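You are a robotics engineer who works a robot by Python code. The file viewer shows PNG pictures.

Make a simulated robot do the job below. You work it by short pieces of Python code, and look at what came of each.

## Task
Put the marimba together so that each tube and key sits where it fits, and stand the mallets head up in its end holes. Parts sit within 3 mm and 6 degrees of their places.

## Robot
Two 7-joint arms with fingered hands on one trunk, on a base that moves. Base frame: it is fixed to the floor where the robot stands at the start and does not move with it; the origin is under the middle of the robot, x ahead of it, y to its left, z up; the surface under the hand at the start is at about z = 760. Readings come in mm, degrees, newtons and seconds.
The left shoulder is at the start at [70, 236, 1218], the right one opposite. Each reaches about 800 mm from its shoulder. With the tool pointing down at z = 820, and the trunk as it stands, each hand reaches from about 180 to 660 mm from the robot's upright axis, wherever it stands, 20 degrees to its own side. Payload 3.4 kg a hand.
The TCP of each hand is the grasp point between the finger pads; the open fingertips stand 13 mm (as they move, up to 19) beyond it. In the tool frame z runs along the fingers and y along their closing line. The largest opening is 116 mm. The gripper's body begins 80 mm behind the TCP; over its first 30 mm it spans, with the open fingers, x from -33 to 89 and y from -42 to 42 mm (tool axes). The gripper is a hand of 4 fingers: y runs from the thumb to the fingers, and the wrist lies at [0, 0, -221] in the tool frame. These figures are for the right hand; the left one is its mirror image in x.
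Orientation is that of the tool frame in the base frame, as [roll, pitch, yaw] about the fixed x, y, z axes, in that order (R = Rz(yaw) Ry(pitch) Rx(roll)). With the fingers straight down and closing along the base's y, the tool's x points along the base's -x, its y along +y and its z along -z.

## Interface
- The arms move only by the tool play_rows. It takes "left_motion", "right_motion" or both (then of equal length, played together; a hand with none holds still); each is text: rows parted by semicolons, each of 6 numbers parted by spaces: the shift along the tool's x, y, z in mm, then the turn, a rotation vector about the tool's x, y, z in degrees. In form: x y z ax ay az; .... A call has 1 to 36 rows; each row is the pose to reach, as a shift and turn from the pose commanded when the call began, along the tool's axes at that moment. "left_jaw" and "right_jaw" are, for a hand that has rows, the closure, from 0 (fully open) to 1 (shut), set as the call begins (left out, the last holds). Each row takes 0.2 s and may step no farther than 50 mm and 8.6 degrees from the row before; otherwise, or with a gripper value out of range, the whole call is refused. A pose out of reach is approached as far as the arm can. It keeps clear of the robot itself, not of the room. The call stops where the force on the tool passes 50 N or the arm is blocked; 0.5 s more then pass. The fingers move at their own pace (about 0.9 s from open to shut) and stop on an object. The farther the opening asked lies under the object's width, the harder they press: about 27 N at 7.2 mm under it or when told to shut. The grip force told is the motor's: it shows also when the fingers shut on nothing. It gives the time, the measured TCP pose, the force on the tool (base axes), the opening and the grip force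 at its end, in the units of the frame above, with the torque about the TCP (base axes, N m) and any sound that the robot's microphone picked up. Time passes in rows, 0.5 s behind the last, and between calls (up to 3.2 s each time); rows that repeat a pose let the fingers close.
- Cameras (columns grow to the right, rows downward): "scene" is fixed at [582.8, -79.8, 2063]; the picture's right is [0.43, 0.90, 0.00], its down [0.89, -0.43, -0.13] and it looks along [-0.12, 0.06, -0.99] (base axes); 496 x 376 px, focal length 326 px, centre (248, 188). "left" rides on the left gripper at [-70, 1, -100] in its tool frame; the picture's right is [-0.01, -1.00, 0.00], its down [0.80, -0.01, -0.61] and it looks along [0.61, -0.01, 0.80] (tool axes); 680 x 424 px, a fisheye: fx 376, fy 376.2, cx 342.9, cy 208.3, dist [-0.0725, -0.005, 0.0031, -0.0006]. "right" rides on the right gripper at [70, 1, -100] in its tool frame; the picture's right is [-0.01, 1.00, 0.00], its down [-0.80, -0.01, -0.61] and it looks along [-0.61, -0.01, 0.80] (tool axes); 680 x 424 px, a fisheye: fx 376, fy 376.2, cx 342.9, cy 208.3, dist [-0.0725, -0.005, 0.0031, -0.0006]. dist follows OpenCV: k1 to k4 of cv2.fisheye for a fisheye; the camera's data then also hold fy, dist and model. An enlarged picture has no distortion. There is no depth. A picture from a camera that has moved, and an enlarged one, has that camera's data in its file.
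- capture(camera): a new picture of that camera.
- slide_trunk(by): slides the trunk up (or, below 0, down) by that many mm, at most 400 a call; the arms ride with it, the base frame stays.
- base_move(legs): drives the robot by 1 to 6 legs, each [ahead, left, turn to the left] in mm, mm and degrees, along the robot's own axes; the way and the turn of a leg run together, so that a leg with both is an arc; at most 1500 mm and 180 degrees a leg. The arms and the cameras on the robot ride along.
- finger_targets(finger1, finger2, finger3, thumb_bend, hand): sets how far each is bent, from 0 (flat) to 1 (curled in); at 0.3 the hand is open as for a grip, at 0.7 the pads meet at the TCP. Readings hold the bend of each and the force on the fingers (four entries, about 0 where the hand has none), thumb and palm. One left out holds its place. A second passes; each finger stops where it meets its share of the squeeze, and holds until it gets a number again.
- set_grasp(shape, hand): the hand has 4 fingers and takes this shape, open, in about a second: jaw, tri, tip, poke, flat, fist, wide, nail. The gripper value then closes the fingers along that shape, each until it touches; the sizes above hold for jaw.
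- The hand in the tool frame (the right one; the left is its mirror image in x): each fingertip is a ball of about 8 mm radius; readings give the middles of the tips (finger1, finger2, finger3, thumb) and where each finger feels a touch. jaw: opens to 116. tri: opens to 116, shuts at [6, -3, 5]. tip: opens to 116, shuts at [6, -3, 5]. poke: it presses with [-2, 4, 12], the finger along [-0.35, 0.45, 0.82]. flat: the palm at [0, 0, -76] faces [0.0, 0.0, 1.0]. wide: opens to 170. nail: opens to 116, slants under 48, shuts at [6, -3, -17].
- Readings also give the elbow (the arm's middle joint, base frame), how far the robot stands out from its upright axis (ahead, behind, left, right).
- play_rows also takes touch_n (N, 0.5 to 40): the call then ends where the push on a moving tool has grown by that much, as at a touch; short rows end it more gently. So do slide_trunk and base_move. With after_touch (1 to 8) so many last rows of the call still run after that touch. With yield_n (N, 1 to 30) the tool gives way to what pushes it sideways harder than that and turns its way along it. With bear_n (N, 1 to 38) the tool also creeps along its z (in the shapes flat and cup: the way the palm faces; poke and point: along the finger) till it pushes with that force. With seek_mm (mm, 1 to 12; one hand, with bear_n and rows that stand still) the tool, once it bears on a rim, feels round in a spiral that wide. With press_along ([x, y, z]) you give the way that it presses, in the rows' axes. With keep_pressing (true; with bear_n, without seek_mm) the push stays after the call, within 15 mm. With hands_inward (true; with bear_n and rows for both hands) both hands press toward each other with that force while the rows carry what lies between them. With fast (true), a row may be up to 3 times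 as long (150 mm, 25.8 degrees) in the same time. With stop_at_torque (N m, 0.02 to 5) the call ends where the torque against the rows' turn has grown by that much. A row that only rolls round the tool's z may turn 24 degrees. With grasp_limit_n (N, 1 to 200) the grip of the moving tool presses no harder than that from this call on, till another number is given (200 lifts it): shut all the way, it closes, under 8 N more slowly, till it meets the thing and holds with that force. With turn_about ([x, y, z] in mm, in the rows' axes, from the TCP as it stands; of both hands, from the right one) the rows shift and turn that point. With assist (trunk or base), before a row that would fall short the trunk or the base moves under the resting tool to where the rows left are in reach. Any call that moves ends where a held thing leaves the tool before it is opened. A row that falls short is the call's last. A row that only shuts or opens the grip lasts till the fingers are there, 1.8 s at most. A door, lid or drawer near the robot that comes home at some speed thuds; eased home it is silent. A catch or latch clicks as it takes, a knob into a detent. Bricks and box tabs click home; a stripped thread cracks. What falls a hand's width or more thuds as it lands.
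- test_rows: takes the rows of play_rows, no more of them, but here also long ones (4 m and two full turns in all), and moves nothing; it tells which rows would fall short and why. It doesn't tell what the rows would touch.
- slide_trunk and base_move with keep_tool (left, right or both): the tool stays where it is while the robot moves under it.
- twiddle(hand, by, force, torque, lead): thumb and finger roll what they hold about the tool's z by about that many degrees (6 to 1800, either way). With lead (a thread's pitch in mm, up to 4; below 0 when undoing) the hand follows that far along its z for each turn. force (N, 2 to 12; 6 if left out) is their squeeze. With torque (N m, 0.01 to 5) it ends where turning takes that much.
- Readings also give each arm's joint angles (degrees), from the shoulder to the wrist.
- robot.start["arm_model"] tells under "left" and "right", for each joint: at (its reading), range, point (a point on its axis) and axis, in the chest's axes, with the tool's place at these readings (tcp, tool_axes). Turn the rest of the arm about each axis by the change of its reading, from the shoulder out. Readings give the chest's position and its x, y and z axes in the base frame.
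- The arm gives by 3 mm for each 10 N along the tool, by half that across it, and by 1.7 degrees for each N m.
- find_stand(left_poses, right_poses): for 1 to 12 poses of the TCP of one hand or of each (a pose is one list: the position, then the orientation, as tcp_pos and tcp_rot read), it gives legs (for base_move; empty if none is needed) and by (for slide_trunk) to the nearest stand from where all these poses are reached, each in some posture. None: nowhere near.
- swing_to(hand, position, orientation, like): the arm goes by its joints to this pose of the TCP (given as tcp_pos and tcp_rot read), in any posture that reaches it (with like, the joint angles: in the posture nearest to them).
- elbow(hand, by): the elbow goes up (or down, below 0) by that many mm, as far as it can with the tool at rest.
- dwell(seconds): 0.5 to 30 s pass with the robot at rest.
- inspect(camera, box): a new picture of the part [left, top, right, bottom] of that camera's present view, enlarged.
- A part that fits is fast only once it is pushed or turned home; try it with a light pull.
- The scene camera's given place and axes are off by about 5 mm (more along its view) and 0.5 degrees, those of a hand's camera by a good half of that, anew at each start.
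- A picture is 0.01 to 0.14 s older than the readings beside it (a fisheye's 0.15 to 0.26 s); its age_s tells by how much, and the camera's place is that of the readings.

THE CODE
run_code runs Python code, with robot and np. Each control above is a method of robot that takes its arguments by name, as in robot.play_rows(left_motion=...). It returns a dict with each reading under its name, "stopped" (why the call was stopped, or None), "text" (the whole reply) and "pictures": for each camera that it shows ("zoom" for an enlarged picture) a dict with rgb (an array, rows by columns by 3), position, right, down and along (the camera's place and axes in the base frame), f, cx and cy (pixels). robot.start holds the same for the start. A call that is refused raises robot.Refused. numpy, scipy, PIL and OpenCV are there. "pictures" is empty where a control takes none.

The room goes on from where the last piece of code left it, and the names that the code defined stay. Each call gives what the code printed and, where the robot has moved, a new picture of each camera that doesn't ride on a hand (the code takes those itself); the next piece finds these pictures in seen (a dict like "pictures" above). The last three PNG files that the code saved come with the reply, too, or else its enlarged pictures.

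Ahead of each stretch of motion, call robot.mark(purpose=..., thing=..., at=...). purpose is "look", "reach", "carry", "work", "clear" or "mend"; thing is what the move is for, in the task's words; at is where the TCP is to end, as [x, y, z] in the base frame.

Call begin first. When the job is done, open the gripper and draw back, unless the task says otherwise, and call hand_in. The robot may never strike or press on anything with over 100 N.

Request:
begin()

```text
The code runs in /workdir/runs/start0.
t: 0.0
left_tcp_pos: [390.7, 128.4, 1177.5]
left_tcp_rot: [180.0, -0.1, -179.9]
left_force: [-0.9, 0.0, 0.0]
left_moment: [-0.02, -0.01, 0.01]
left_grip_width: 115.9
left_gripper_force: 0.1
left_shape: jaw
left_bend: [0.3, 0.3, 0.3, 0.3]
left_finger forces: [0.0, 0.0, 0.1, 0.1, 0.1, 0.0]
left_fingertips: [[-19.1, 66.5, 5.0], [19.8, 65.8, 5.4], [18.4, -66.1, 4.8], [-18.1, -66.2, 5.1]]
left_joint angles: [106.4, 40.8, -74.9, 109.3, -68.7, 109.5, -16.1]
left_elbow: [286.0, 393.9, 1288.3]
right_tcp_pos: [353.1, -211.3, 1133.0]
right_tcp_rot: [179.8, 0.0, -180.0]
right_force: [-0.1, -0.9, 0.1]
right_moment: [0.01, 0.02, 0.01]
right_grip_width: 115.9
right_gripper_force: 0.0
right_shape: jaw
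right_bend: [0.3, 0.3, 0.3, 0.3]
right_finger forces: [0.0, 0.0, 0.0, 0.0, 0.0, 0.0]
right_fingertips: [[19.5, 66.0, 5.0], [-19.0, 66.3, 4.4], [-19.0, -66.6, 4.9], [18.2, -66.0, 5.7]]
right_joint angles: [-9.3, 137.3, 29.0, 126.4, -43.8, 73.4, 136.0]
right_elbow: [129.2, -411.5, 1420.7]
trunk travel left (down, up): [-725.0, 215.0]
robot x, y, heading: [-2.4, -2.6, -0.2]
stands out: [486.0, 263.0, 461.0, 486.0]
chest position: [1.3, -0.1, 1217.9]
chest axes: [[1.0, 0.0, -0.0022], [0.0, 1.0, 0.0002], [0.0022, -0.0002, 1.0]]
at 0 s; pictures: scene
```

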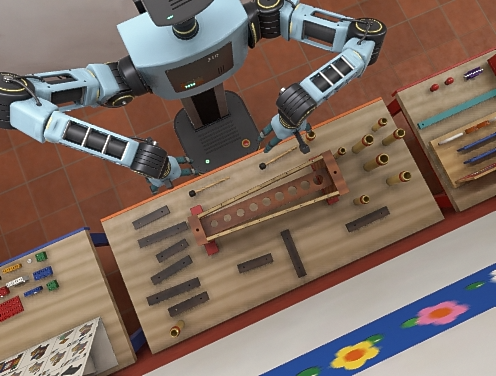

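```python
import numpy as np, cv2
from PIL import Image
print(robot.start.keys())
for k,v in robot.start['pictures'].items():
    print(k,{a:b for a,b in v.items() if a!='rgb'})
print(robot.start['arm_model'])
r=robot.inspect(camera='scene',box=[90,80,450,360])
print(r['text'])
print({a:b for a,b in r['pictures']['zoom'].items() if a!='rgb'}, r['pictures']['zoom']['rgb'].shape)
```

```text
dict_keys(['stopped', 'text', 't', 'left_tcp_pos', 'left_tcp_rot', 'left_force', 'left_moment', 'left_grip_width', 'left_gripper_force', 'left_shape', 'left_bend', 'left_finger forces', 'left_fingertips', 'left_joint angles', 'left_elbow', 'right_tcp_pos', 'right_tcp_rot', 'right_force', 'right_moment', 'right_grip_width', 'right_gripper_force', 'right_shape', 'right_bend', 'right_finger forces', 'right_fingertips', 'right_joint angles', 'right_elbow', 'trunk travel left (down, up)', 'robot x, y, heading', 'stands out', 'chest position', 'chest axes', 'pictures', 'arm_model'])
scene {'position': array([ 582.8,  -79.8, 2063. ]), 'right': array([0.4339, 0.9009, 0.    ]), 'down': array([ 0.8935, -0.4304, -0.1282]), 'along': array([-0.1155,  0.0556, -0.9918]), 'f': 326.0, 'cx': 248.0, 'cy': 188.0, 'age_s': 0.033}
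right {'position': array([ 283.5, -210.8, 1233.5]), 'right': array([0.0094, 1.    , 0.0031]), 'down': array([ 0.7956, -0.0093,  0.6056]), 'along': array([ 0.6056, -0.0033, -0.7957]), 'f': 376.0, 'cx': 342.9, 'cy': 208.3, 'fy': 376.2, 'dist': array([-0.0725, -0.005 ,  0.0031, -0.0006]), 'model': 'fisheye', 'age_s': 0.198}
left {'position': array([ 459.9,  130.2, 1277.8]), 'right': array([ 1.000e-02, -9.999e-01,  3.000e-04]), 'down': array([-0.7948, -0.0078,  0.6069]), 'along': array([-0.6069, -0.0062, -0.7948]), 'f': 376.0, 'cx': 342.9, 'cy': 208.3, 'fy': 376.2, 'dist': array([-0.0725, -0.005 ,  0.0031, -0.0006]), 'model': 'fisheye', 'age_s': 0.237}
{'left': {'at': [106.43, 40.83, -74.88, 109.32, -68.68, 109.45, -16.05], 'range': [[-66.0, 170.0], [-23.0, 147.0], [-147.0, 147.0], [2.0, 144.0], [-164.0, 164.0], [-115.0, 115.0], [-172.0, 172.0]], 'point': [[67.3, 169.5, 0.2], [67.3, 236.4, 0.2], [126.8, 290.0, 17.9], [280.9, 394.2, 71.4], [330.9, 317.0, 113.8], [384.7, 130.1, 182.9], [384.9, 130.1, 127.9]], 'axis': [[0.0, -1.0, 0.0002], [-0.2849, 0.0002, 0.9586], [-0.7253, -0.6538, -0.2154], [0.4385, -0.1976, -0.8767], [-0.2608, 0.9056, -0.3346], [0.9606, 0.2778, 0.0032], [-0.0035, 0.0007, 1.0]], 'slides': [False, False, False, False, False, False, False], 'tcp': [385.5, 130.0, -38.5], 'tool_axes': [[-1.0, -0.0013, -0.0035], [-0.0013, 1.0, -0.0007], [0.0035, -0.0007, -1.0]]}, 'right': {'at': [-9.34, 137.34, 29.03, 126.38, -43.78, 73.42, 135.96], 'range': [[-66.0, 170.0], [-23.0, 147.0], [-147.0, 147.0], [2.0, 144.0], [-164.0, 164.0], [-115.0, 115.0], [-172.0, 172.0]], 'point': [[67.3, -168.9, 0.3], [67.3, -235.8, 0.3], [77.0, -291.4, 59.9], [125.8, -410.9, 204.2], [208.9, -353.5, 196.7], [346.6, -211.3, 138.4], [346.8, -211.2, 83.4]], 'axis': [[0.0, -1.0, 0.0002], [-0.9871,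 0.0, 0.1601], [0.1177, -0.6775, 0.7261], [-0.3842, 0.6432, 0.6624], [0.6674, 0.6892, -0.2821], [-0.7188, 0.6952, -0.0019], [0.0038, 0.0011, -1.0]], 'slides': [False, False, False, False, False, False, False], 'tcp': [347.4, -211.0, -83.0], 'tool_axes': [[-1.0, 0.0001, -0.0038], [0.0001, 1.0, 0.0011], [0.0038, 0.0011, -1.0]]}}
1.34 times; it has an f, cx and cy of its own
{'position': array([ 582.8,  -79.8, 2063. ]), 'right': array([0.4339, 0.9009, 0.    ]), 'down': array([ 0.8935, -0.4304, -0.1282]), 'along': array([-0.1155,  0.0556, -0.9918]), 'f': 437.7, 'cx': 218.5, 'cy': 145.0, 'age_s': 0.033} (376, 496, 3)
at 0 s; pictures: 002_zoom.png
```

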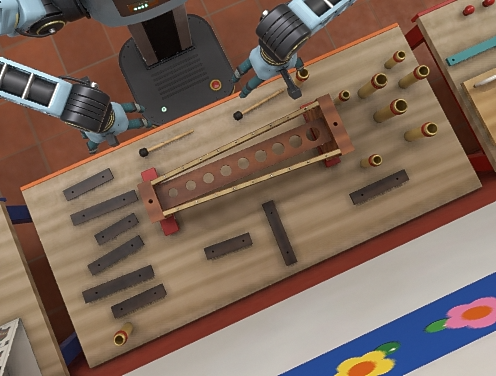

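```python
def zoom(cam,box,name=None,up=2):
    r=robot.inspect(camera=cam,box=box)
    p=r['pictures']['zoom']
    if name:
        im=Image.fromarray(p['rgb']); im=im.resize((im.width*up,im.height*up),Image.BICUBIC); im.save(name)
    return p
Z={}
Z['f1']=zoom('scene',[180,180,280,260],'f1.png')
Z['f2']=zoom('scene',[260,140,360,220],'f2.png')
Z['t1']=zoom('scene',[320,110,430,210],'t1.png')
for k,p in Z.items(): print(k,p['f'],p['cx'],p['cy'],p['rgb'].shape)
```

```text
f1 1532.0 332.6 37.6 (376, 496, 3)
f2 1532.0 -43.4 225.6 (376, 496, 3)
t1 1225.6 -229.5 293.3 (376, 496, 3)
at 0 s; pictures: f1.png, f2.png, t1.png
```

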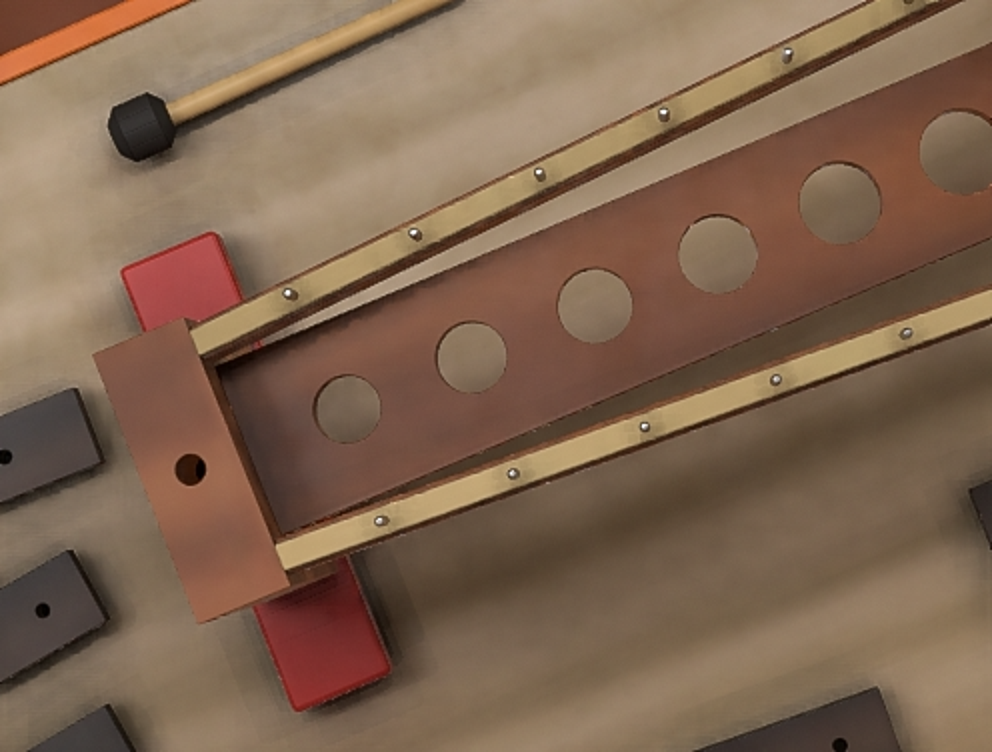

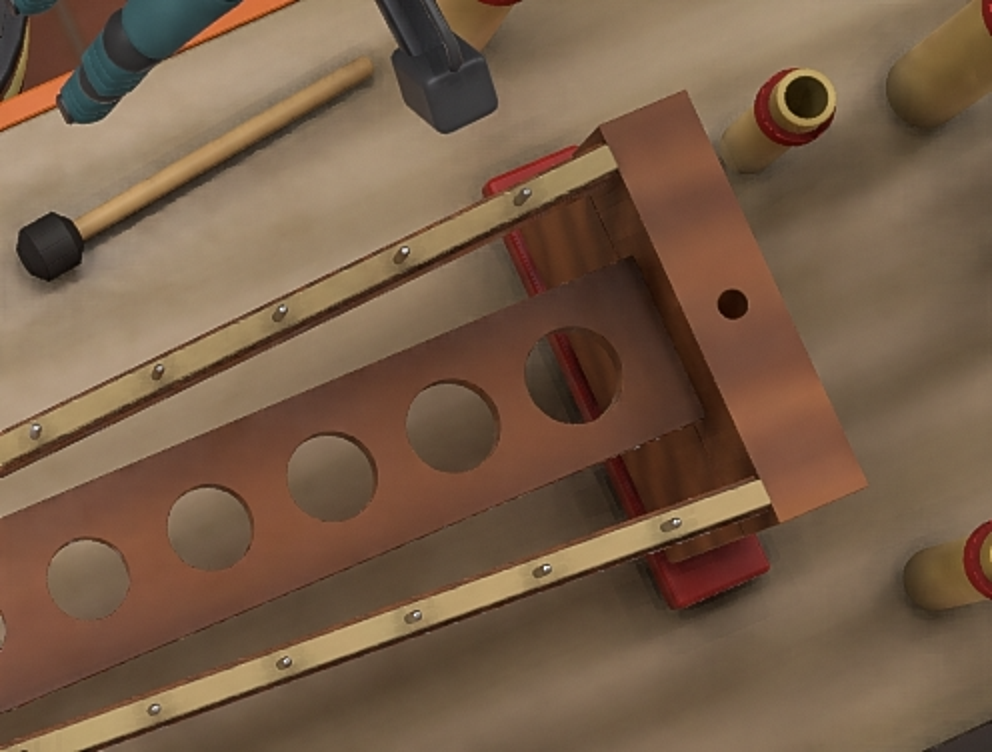

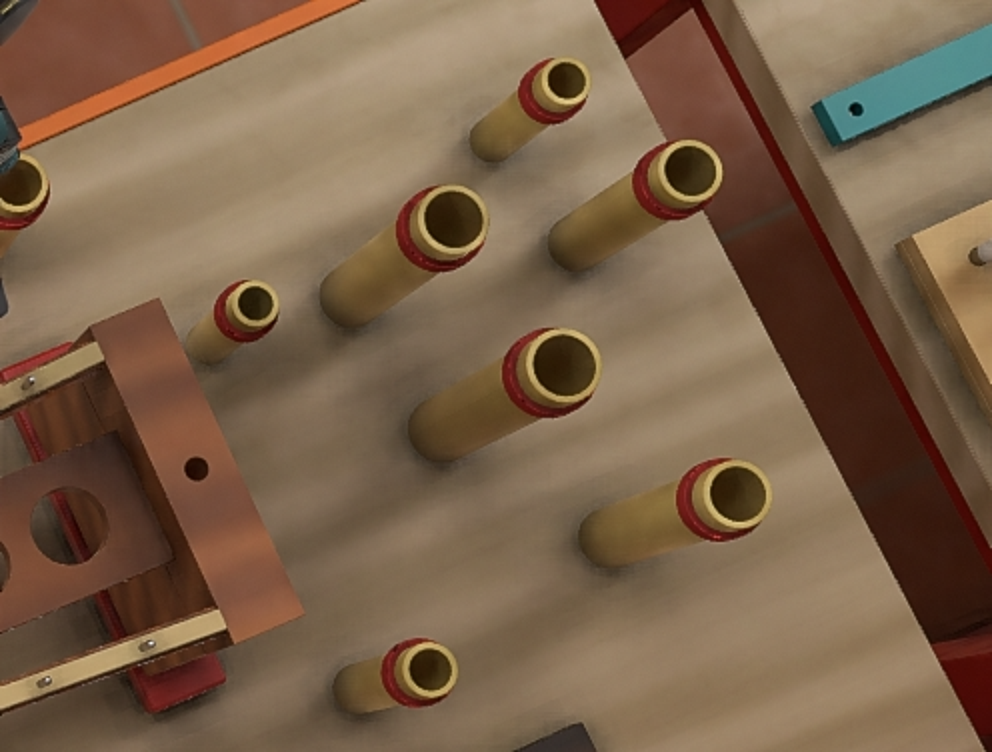

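```python
def cap(cam,name=None,up=1):
    r=robot.capture(camera=cam); p=r['pictures'][cam]
    if name:
        im=Image.fromarray(p['rgb']); im=im.resize((int(im.width*up),int(im.height*up)),Image.BICUBIC); im.save(name)
    return p
L0=cap('left','l0.png',1.5); R0=cap('right','r0.png',1.5)
Z['k1']=zoom('scene',[120,195,250,345],'k1.png')
```

```text
at 0 s; pictures: l0.png, r0.png, k1.png
```

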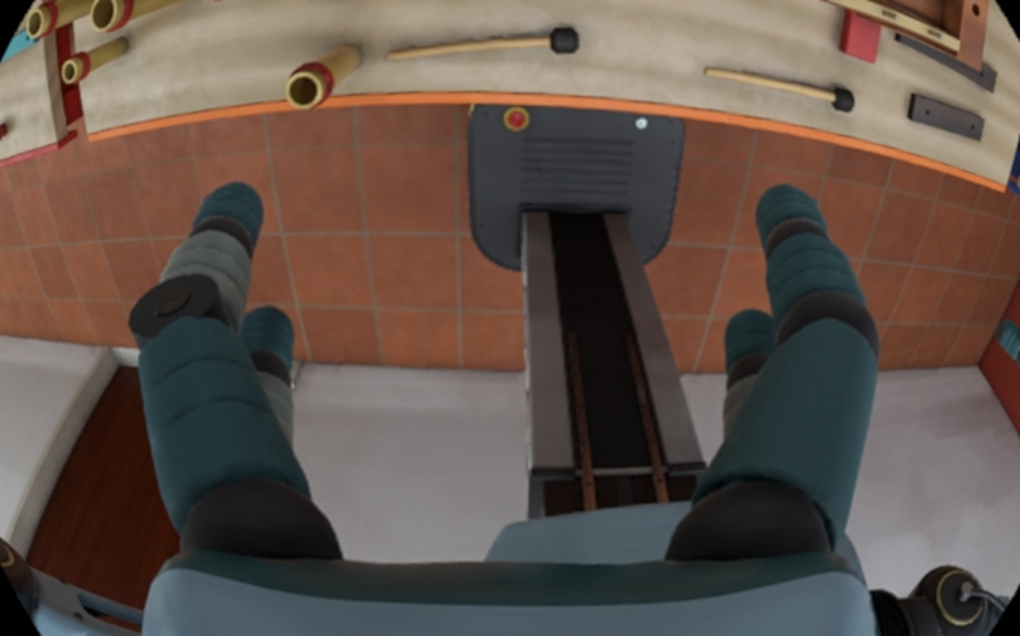

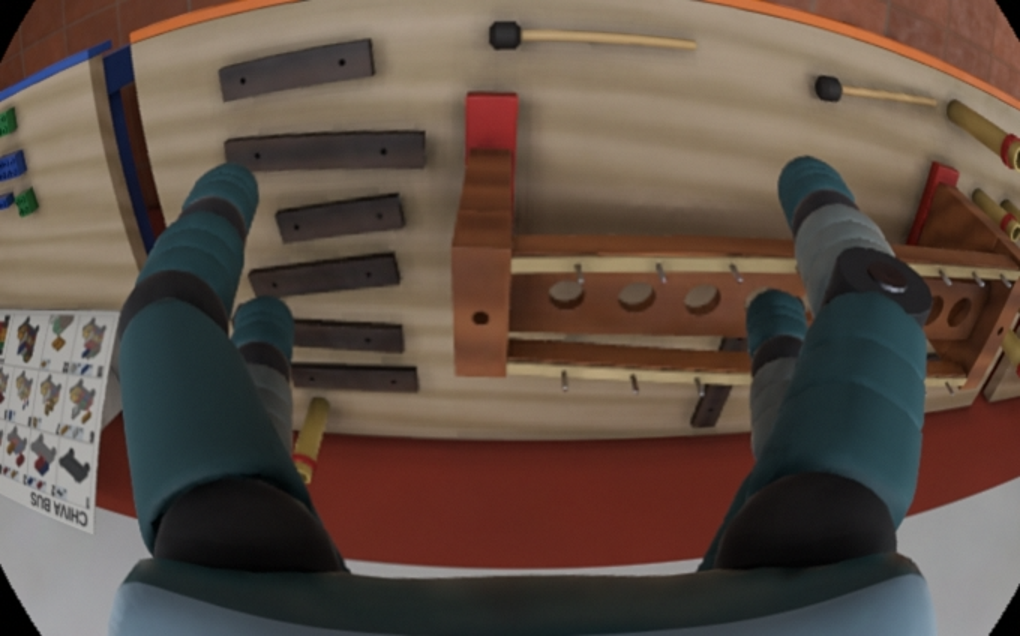

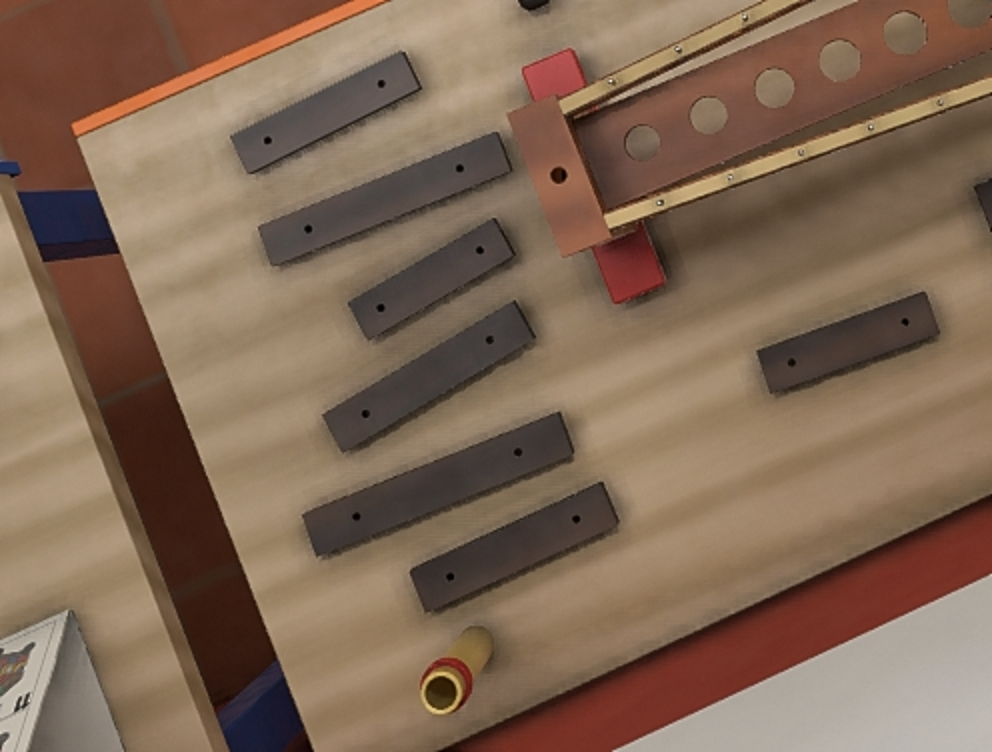

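```python
import os
SC={k:v for k,v in robot.start['pictures']['scene'].items() if k!='rgb'}
def mosaic(x0=90,y0=85,x1=460,y1=365,S=6):
    W=int((x1-x0)*S);H=int((y1-y0)*S)
    acc=np.zeros((H,W,3),np.float32);wt=np.zeros((H,W),np.float32)
    f=SC['f']*S; cx=(SC['cx']-x0)*S; cy=(SC['cy']-y0)*S
    xs=np.arange(x0,x1-1,76); ys=np.arange(y0,y1-1,57)
    for yy in ys:
        for xx in xs:
            xa=min(xx,496-83); ya=min(yy,376-63)
            p=robot.inspect(camera='scene',box=[int(xa),int(ya),int(xa+82),int(ya+62)])['pictures']['zoom']
            s=f/p['f']
            M=np.array([[s,0,cx-s*p['cx']],[0,s,cy-s*p['cy']]])
            im=cv2.warpAffine(p['rgb'].astype(np.float32),M,(W,H),flags=cv2.INTER_CUBIC)
            h,w=p['rgb'].shape[:2]
            m=np.minimum(np.minimum(np.arange(w),np.arange(w)[::-1])[None,:],np.minimum(np.arange(h),np.arange(h)[::-1])[:,None]).astype(np.float32)
            m=np.clip(m-2,0,15)
            mm=cv2.warpAffine(m,M,(W,H),flags=cv2.INTER_LINEAR)
            acc+=im*mm[...,None];wt+=mm
    out=np.clip(acc/np.maximum(wt,1e-6)[...,None],0,255).astype(np.uint8)
    d=dict(SC); d.update(rgb=out,f=f,cx=cx,cy=cy); return d
M0=mosaic()
print(M0['rgb'].shape,M0['f'],M0['cx'],M0['cy'])
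def ray(p,uv):
    uv=np.atleast_2d(np.array(uv,float))
    if p.get('model')=='fisheye':
        K=np.array([[p['f'],0,p['cx']],[0,p['fy'],p['cy']],[0,0,1]])
        n=cv2.fisheye.undistortPoints(uv.reshape(-1,1,2),K,np.array(p['dist'],float).reshape(4,1)).reshape(-1,2)
    else:
        n=np.c_[(uv[:,0]-p['cx'])/p['f'],(uv[:,1]-p['cy'])/p.get('fy',p['f'])]
    d=n[:,:1]*p['right']+n[:,1:]*p['down']+p['along']
    return d/np.linalg.norm(d,axis=1,keepdims=True)
def onz(p,uv,z):
    d=ray(p,uv); t=(np.array(z)-p['position'][2])/d[:,2]
    return p['position']+d*t[:,None]
def proj(p,P):
    P=np.atleast_2d(np.array(P,float))-p['position']
    B=np.array([p['right'],p['down'],p['along']]).T
    c=np.linalg.solve(B,P.T).T
    if p.get('model')=='fisheye':
        r=np.hypot(c[:,0],c[:,1]); th=np.arctan2(r,c[:,2]); k=p['dist']
        td=th*(1+k[0]*th**2+k[1]*th**4+k[2]*th**6+k[3]*th**8)
        s=td/np.maximum(r,1e-9)
        return np.c_[p['cx']+p['f']*c[:,0]*s,p['cy']+p['fy']*c[:,1]*s]
    return np.c_[p['cx']+p['f']*c[:,0]/c[:,2],p['cy']+p.get('fy',p['f'])*c[:,1]/c[:,2]]
def ortho(p,z,x0,x1,y0,y1,res=0.5):
    # picture: up = +x (ahead), left = +y
    xs=np.arange(x1,x0,-res); ys=np.arange(y1,y0,-res)
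    X,Y=np.meshgrid(xs,ys,indexing='ij')
    uv=proj(p,np.c_[X.ravel(),Y.ravel(),np.full(X.size,z)]).astype(np.float32)
    return cv2.remap(p['rgb'],uv[:,0].reshape(X.shape),uv[:,1].reshape(X.shape),cv2.INTER_CUBIC)
def grid(im,x1,y1,res,step=50):
    im=im.copy();H,W=im.shape[:2]
    for x in np.arange(np.floor(x1/step)*step,x1-H*res,-step):
        r=int(round((x1-x)/res)); cv2.line(im,(0,r),(12,r),(255,255,0),1); cv2.putText(im,str(int(x)),(14,r+4),0,0.4,(255,255,0),1)
    for y in np.arange(np.floor(y1/step)*step,y1-W*res,-step):
        c=int(round((y1-y)/res)); cv2.line(im,(c,0),(c,12),(255,255,0),1); cv2.putText(im,str(int(y)),(c-12,24),0,0.4,(255,255,0),1)
    return im
def save(im,name): Image.fromarray(im).save(name)
o=ortho(M0,760,200,900,-750,750,1.0); save(grid(o,900,750,1.0),'o.png')
save(M0['rgb'],'m0.png')
```

```text
(1680, 2220, 3) 1956.0 948.0 618.0
at 0 s; pictures: o.png
```

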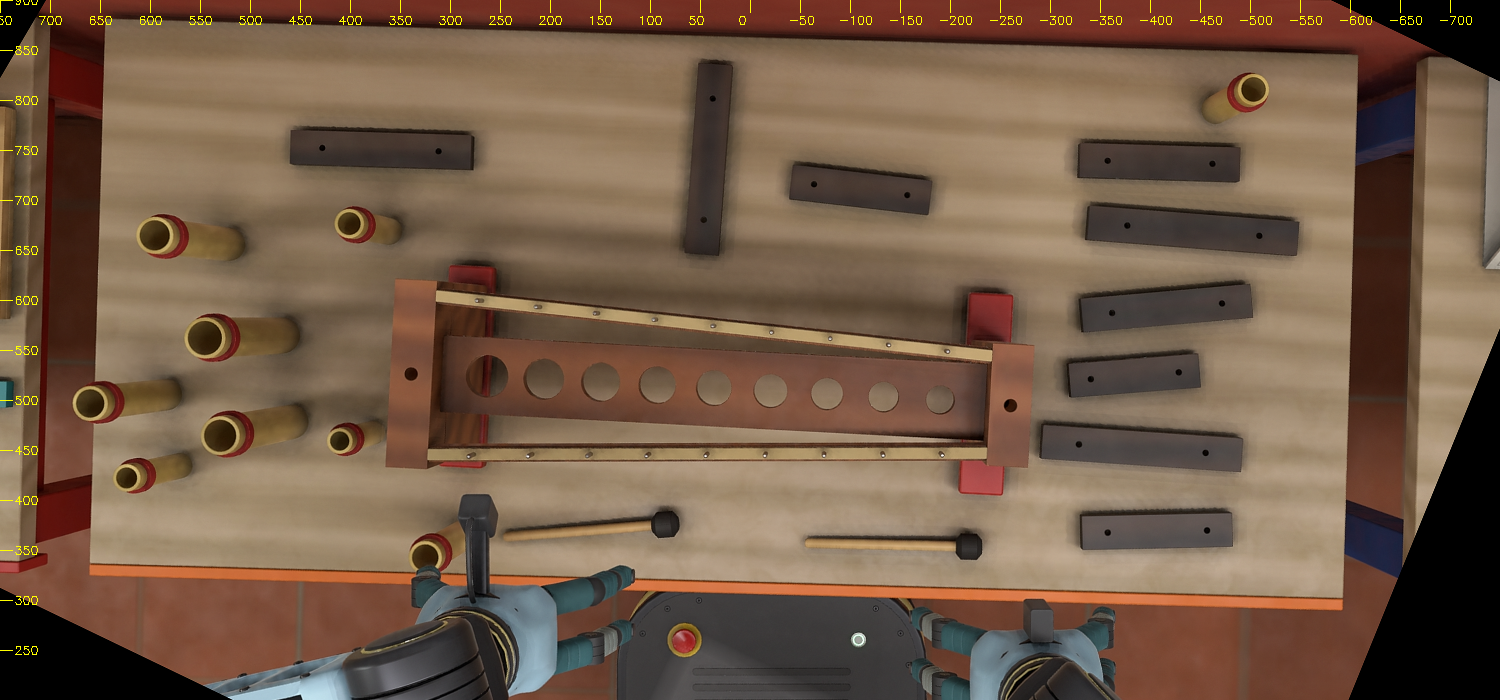

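```python
Z['r1']=zoom('right',[290,130,450,270],'r1.png')
Z['r2']=zoom('right',[560,90,680,280],'r2.png')
Z['r3']=zoom('right',[135,10,295,200],'r3.png')
for k in ['r1','r2','r3']: print({a:b for a,b in Z[k].items() if a!='rgb'},Z[k]['rgb'].shape)
```

```text
{'position': array([ 283.5, -210.8, 1233.5]), 'right': array([0.0094, 1.    , 0.0031]), 'down': array([ 0.7956, -0.0093,  0.6056]), 'along': array([ 0.6056, -0.0033, -0.7957]), 'f': 1529.6, 'cx': 220.6, 'cy': 376.4, 'age_s': 0.198} (680, 680, 3)
{'position': array([ 283.5, -210.8, 1233.5]), 'right': array([0.0094, 1.    , 0.0031]), 'down': array([ 0.7956, -0.0093,  0.6056]), 'along': array([ 0.6056, -0.0033, -0.7957]), 'f': 750.5, 'cx': -506.8, 'cy': 429.2, 'age_s': 0.198} (680, 680, 3)
{'position': array([ 283.5, -210.8, 1233.5]), 'right': array([0.0094, 1.    , 0.0031]), 'down': array([ 0.7956, -0.0093,  0.6056]), 'along': array([ 0.6056, -0.0033, -0.7957]), 'f': 983.2, 'cx': 771.0, 'cy': 701.8, 'age_s': 0.198} (680, 680, 3)
at 0 s; pictures: r1.png, r2.png, r3.png
```

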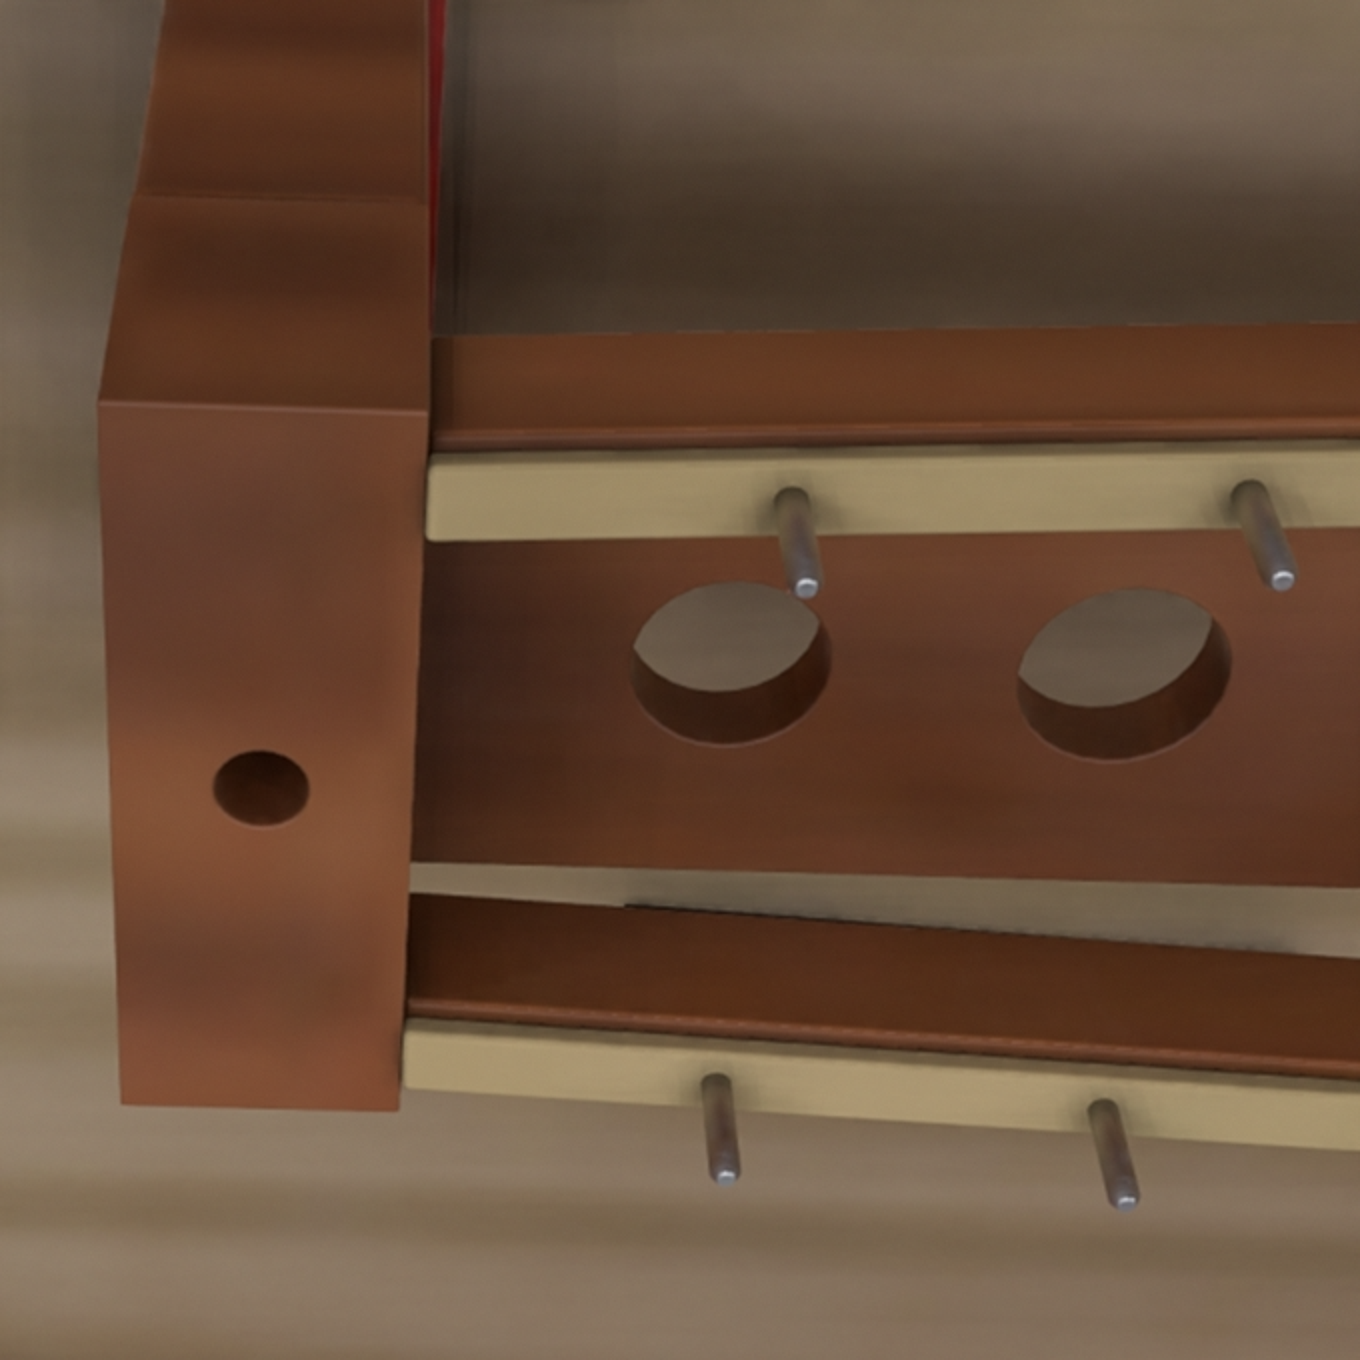

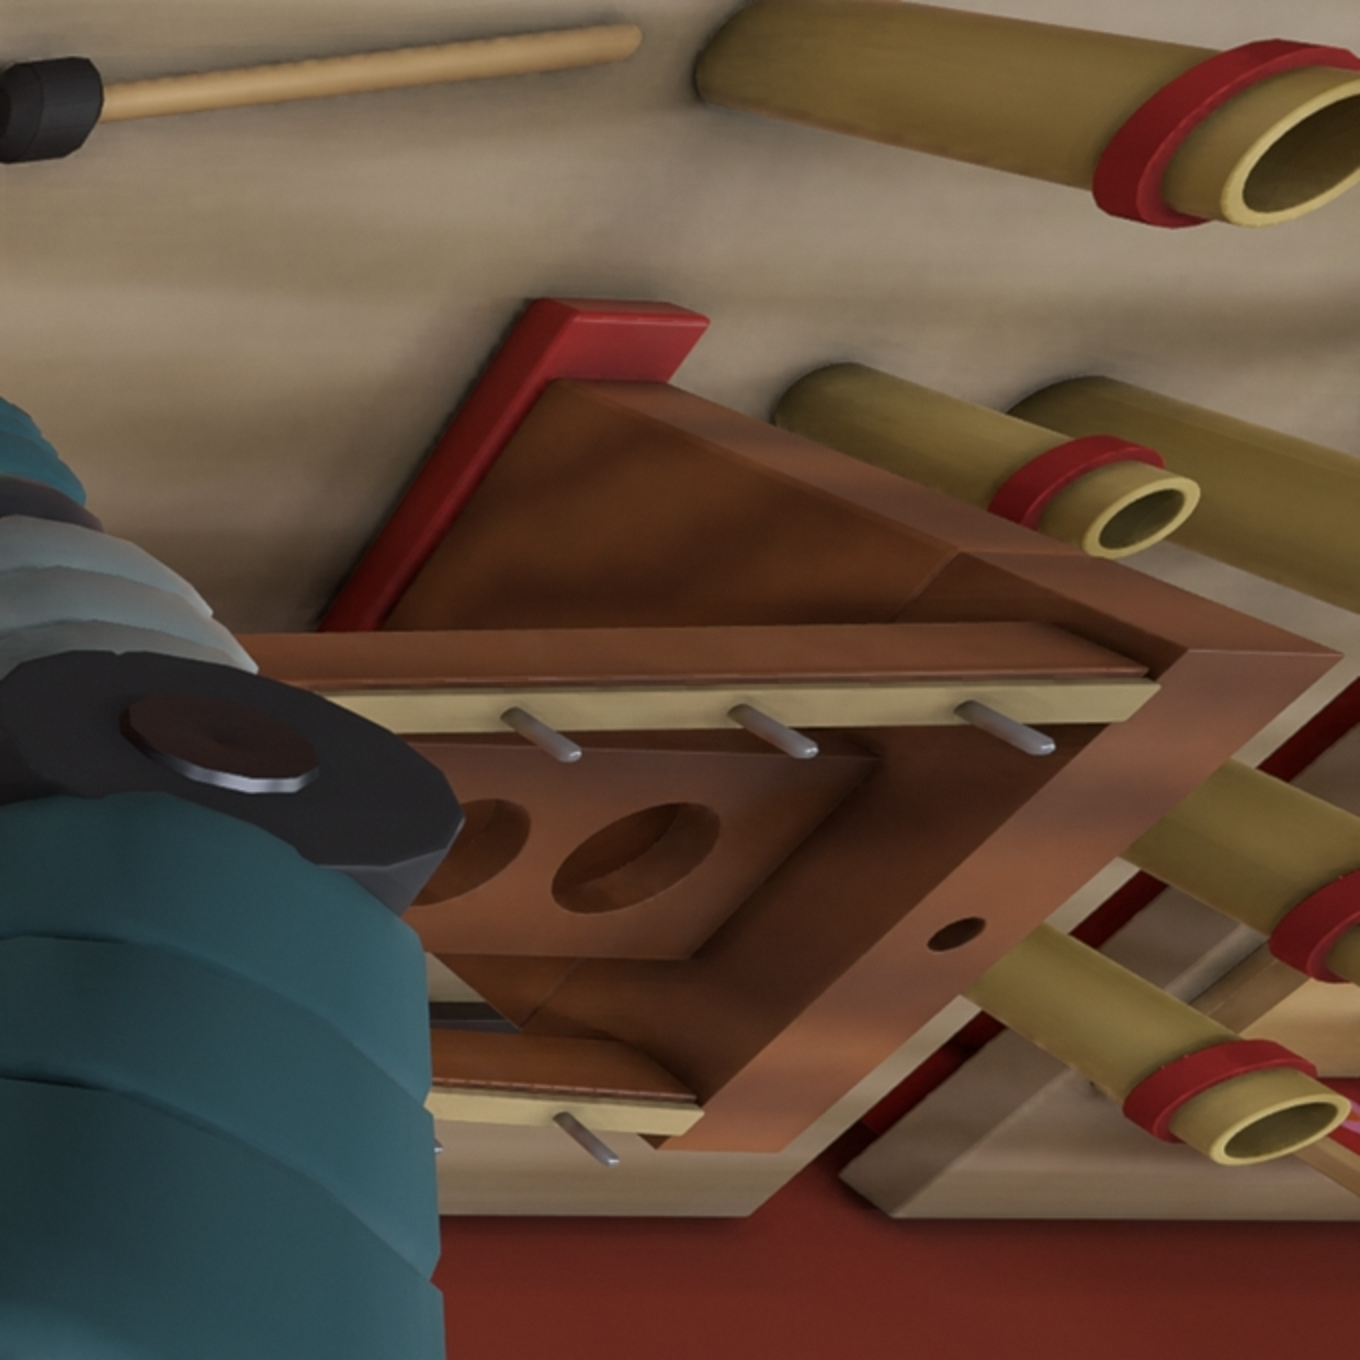

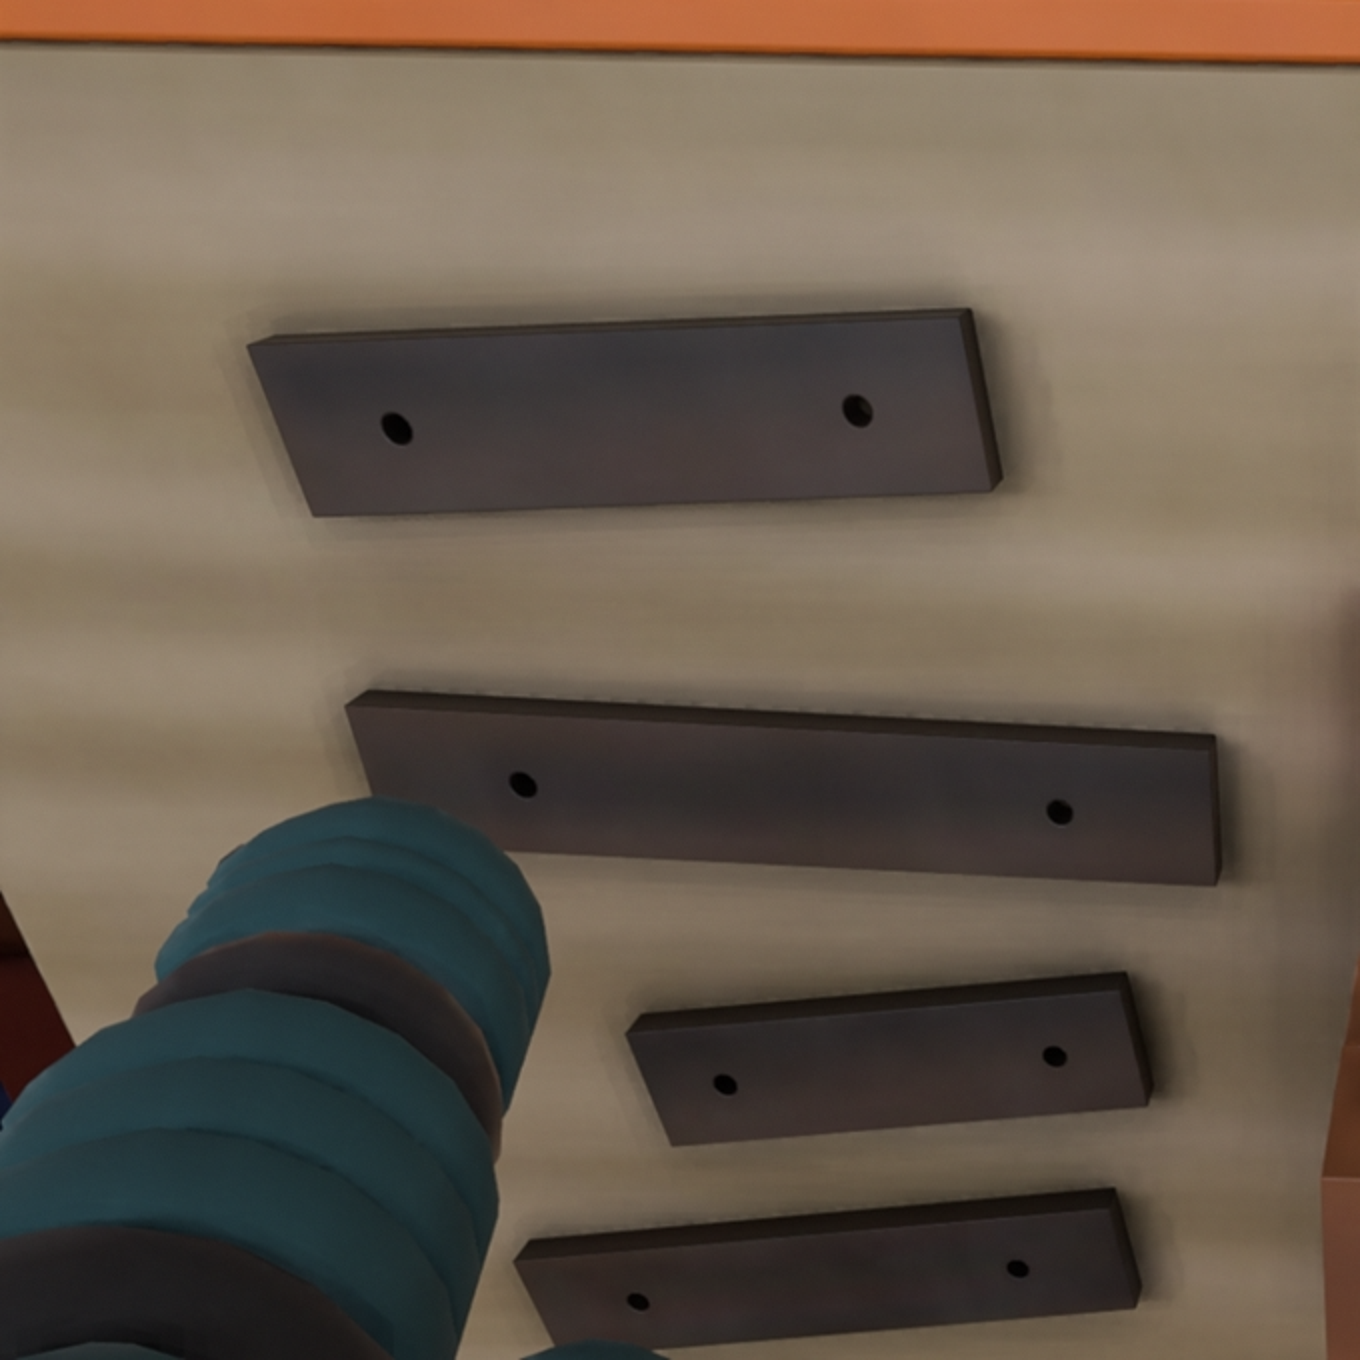

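```python
def tri(obs):
    A=np.zeros((3,3));b=np.zeros(3);rs=[]
    for p,uv in obs:
        d=ray(p,uv)[0];N=np.eye(3)-np.outer(d,d);A+=N;b+=N@p['position'];rs.append((N,p['position']))
    X=np.linalg.solve(A,b)
    return X,[float(np.linalg.norm(N@(X-o))) for N,o in rs]
h=lambda u,v:(u/2,v/2)
pairs={'mhR':((261,788),(190,469)),'n1':((806,586),(290,293)),'n2':((1282,578),(415,233)),'f1':((726,1175),(381,520)),'f2':((1127,1200),(513,473)),'h1':((731,663),(348,408)),'h2':((1124,674),(471,357)),'c1':((100,403),(94,355)),'c2':((122,1104),(198,622))}
for k,(a,b) in pairs.items():
    X,e=tri([(Z['r1'],h(*a)),(Z['f1'],h(*b))]);print(k,X.round(1),np.round(e,1))
for k,(a,b) in {'mhL':((956,934),(733,304)),'n9':((1045,743),(525,194)),'h9':((636,857),(573,375))}.items():
    X,e=tri([(Z['r2'],h(*a)),(Z['f2'],h(*b))]);print(k,X.round(1),np.round(e,1))
for k,(a,b) in {'ka':((397,428),(267,140)),'kb':((857,411),(381,84)),'kc':((523,784),(308,229)),'kd':((1060,812),(459,168)),'ke':((638,1301),(365,413)),'kf':((1018,1268),(489,340))}.items():
    X,e=tri([(Z['r3'],h(*a)),(Z['k1'],h(*b))]);print(k,X.round(1),np.round(e,1))
save(grid(ortho(M0,930,400,660,-20,360,0.25),660,360,0.25,20),'a.png')
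save(grid(ortho(M0,930,400,660,-320,60,0.25),660,60,0.25,20),'b.png')
```

```text
mhR [ 507.5 -233.9  945.9] [0.4 0.4]
n1 [ 467.2 -173.2  963.5] [0.4 0.4]
n2 [ 466.9 -123.2  963.7] [0.9 0.9]
f1 [ 554.4 -177.7  964.4] [0.4 0.4]
f2 [ 559.6 -128.   964.4] [0.9 0.9]
h1 [ 510.5 -175.5  917.1] [0.4 0.4]
h2 [ 513.  -125.8  917.2] [1. 1.]
c1 [ 454.9 -248.8  944.8] [0. 0.]
c2 [ 558.4 -254.   946.6] [0.3 0.3]
mhL [533.1 281.  946.3] [2.1 2.1]
n9 [464.1 225.8 964.8] [2.8 2.8]
h9 [529.7 223.1 918.1] [2.3 2.3]
ka [ 370.7 -454.7  770.5] [1.2 1.2]
kb [ 368.9 -357.1  765.6] [1. 1.]
kc [ 448.3 -453.4  769.3] [1. 1.]
kd [ 456.6 -327.3  768.1] [0.3 0.3]
ke [ 596.3 -468.7  770.6] [0.4 0.4]
kf [ 587.6 -360.1  768.4] [0. 0.]
at 0 s; pictures: a.png, b.png
```

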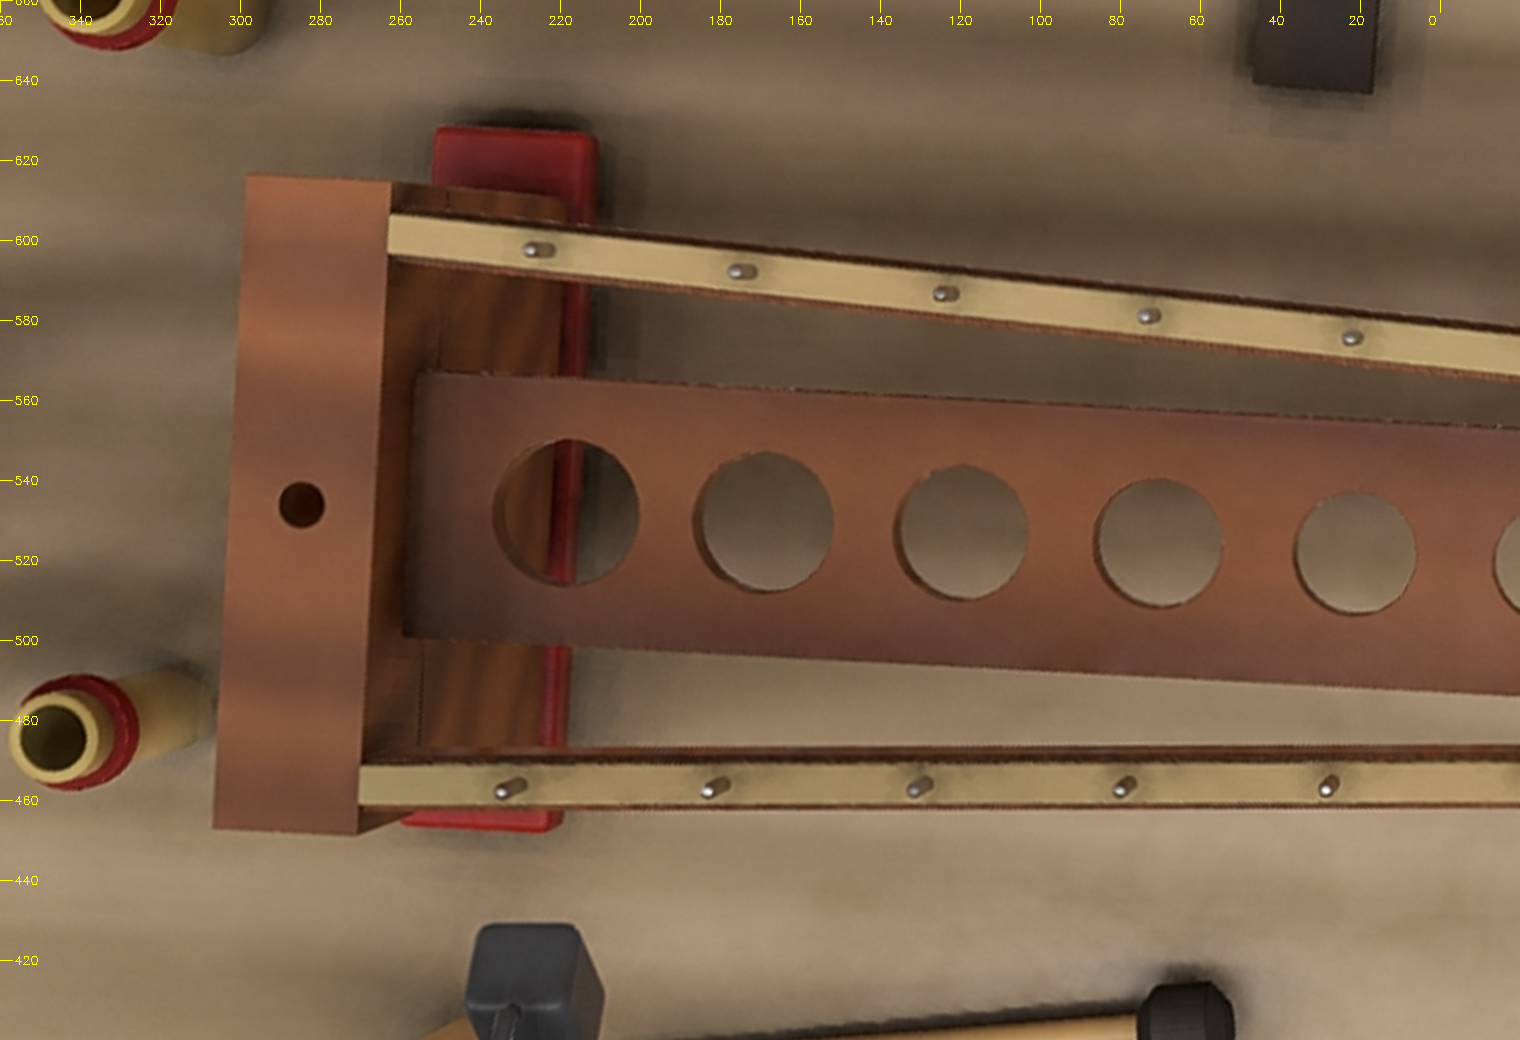

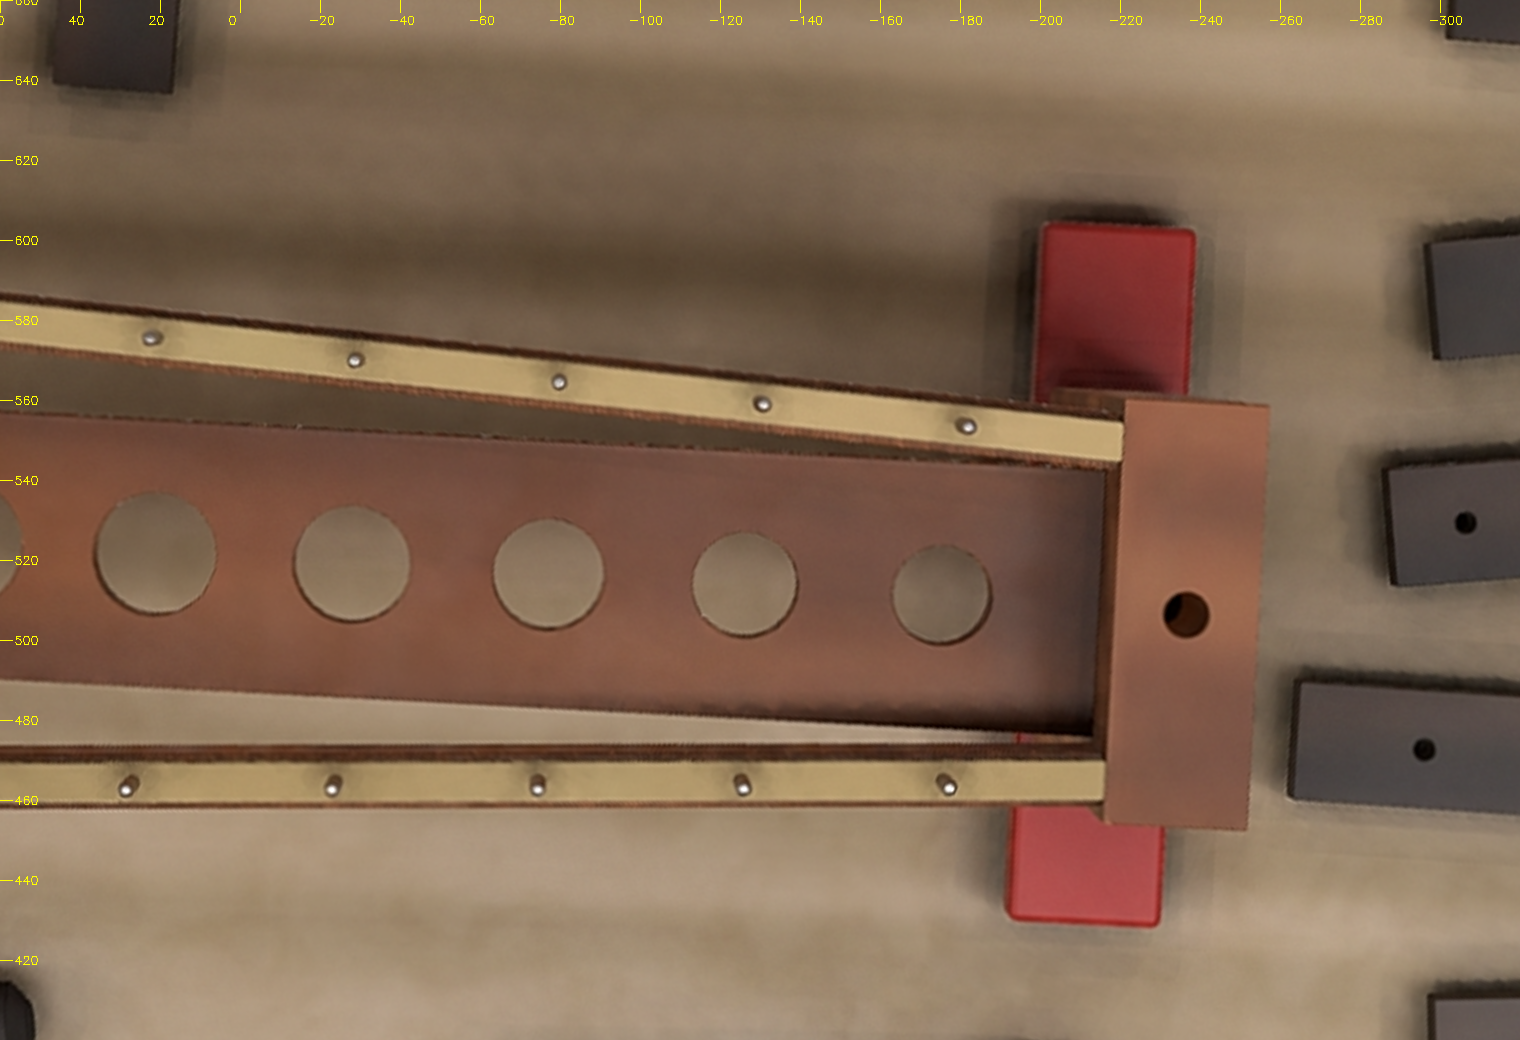

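```python
save(grid(ortho(M0,760,390,720,330,700,0.3),720,700,0.3,20),'a.png')
Z['l1']=zoom('left',[170,10,290,90],'b.png')
Z['l2']=zoom('left',[5,0,125,90],'c.png')
```

```text
at 0 s; pictures: a.png, b.png, c.png
```

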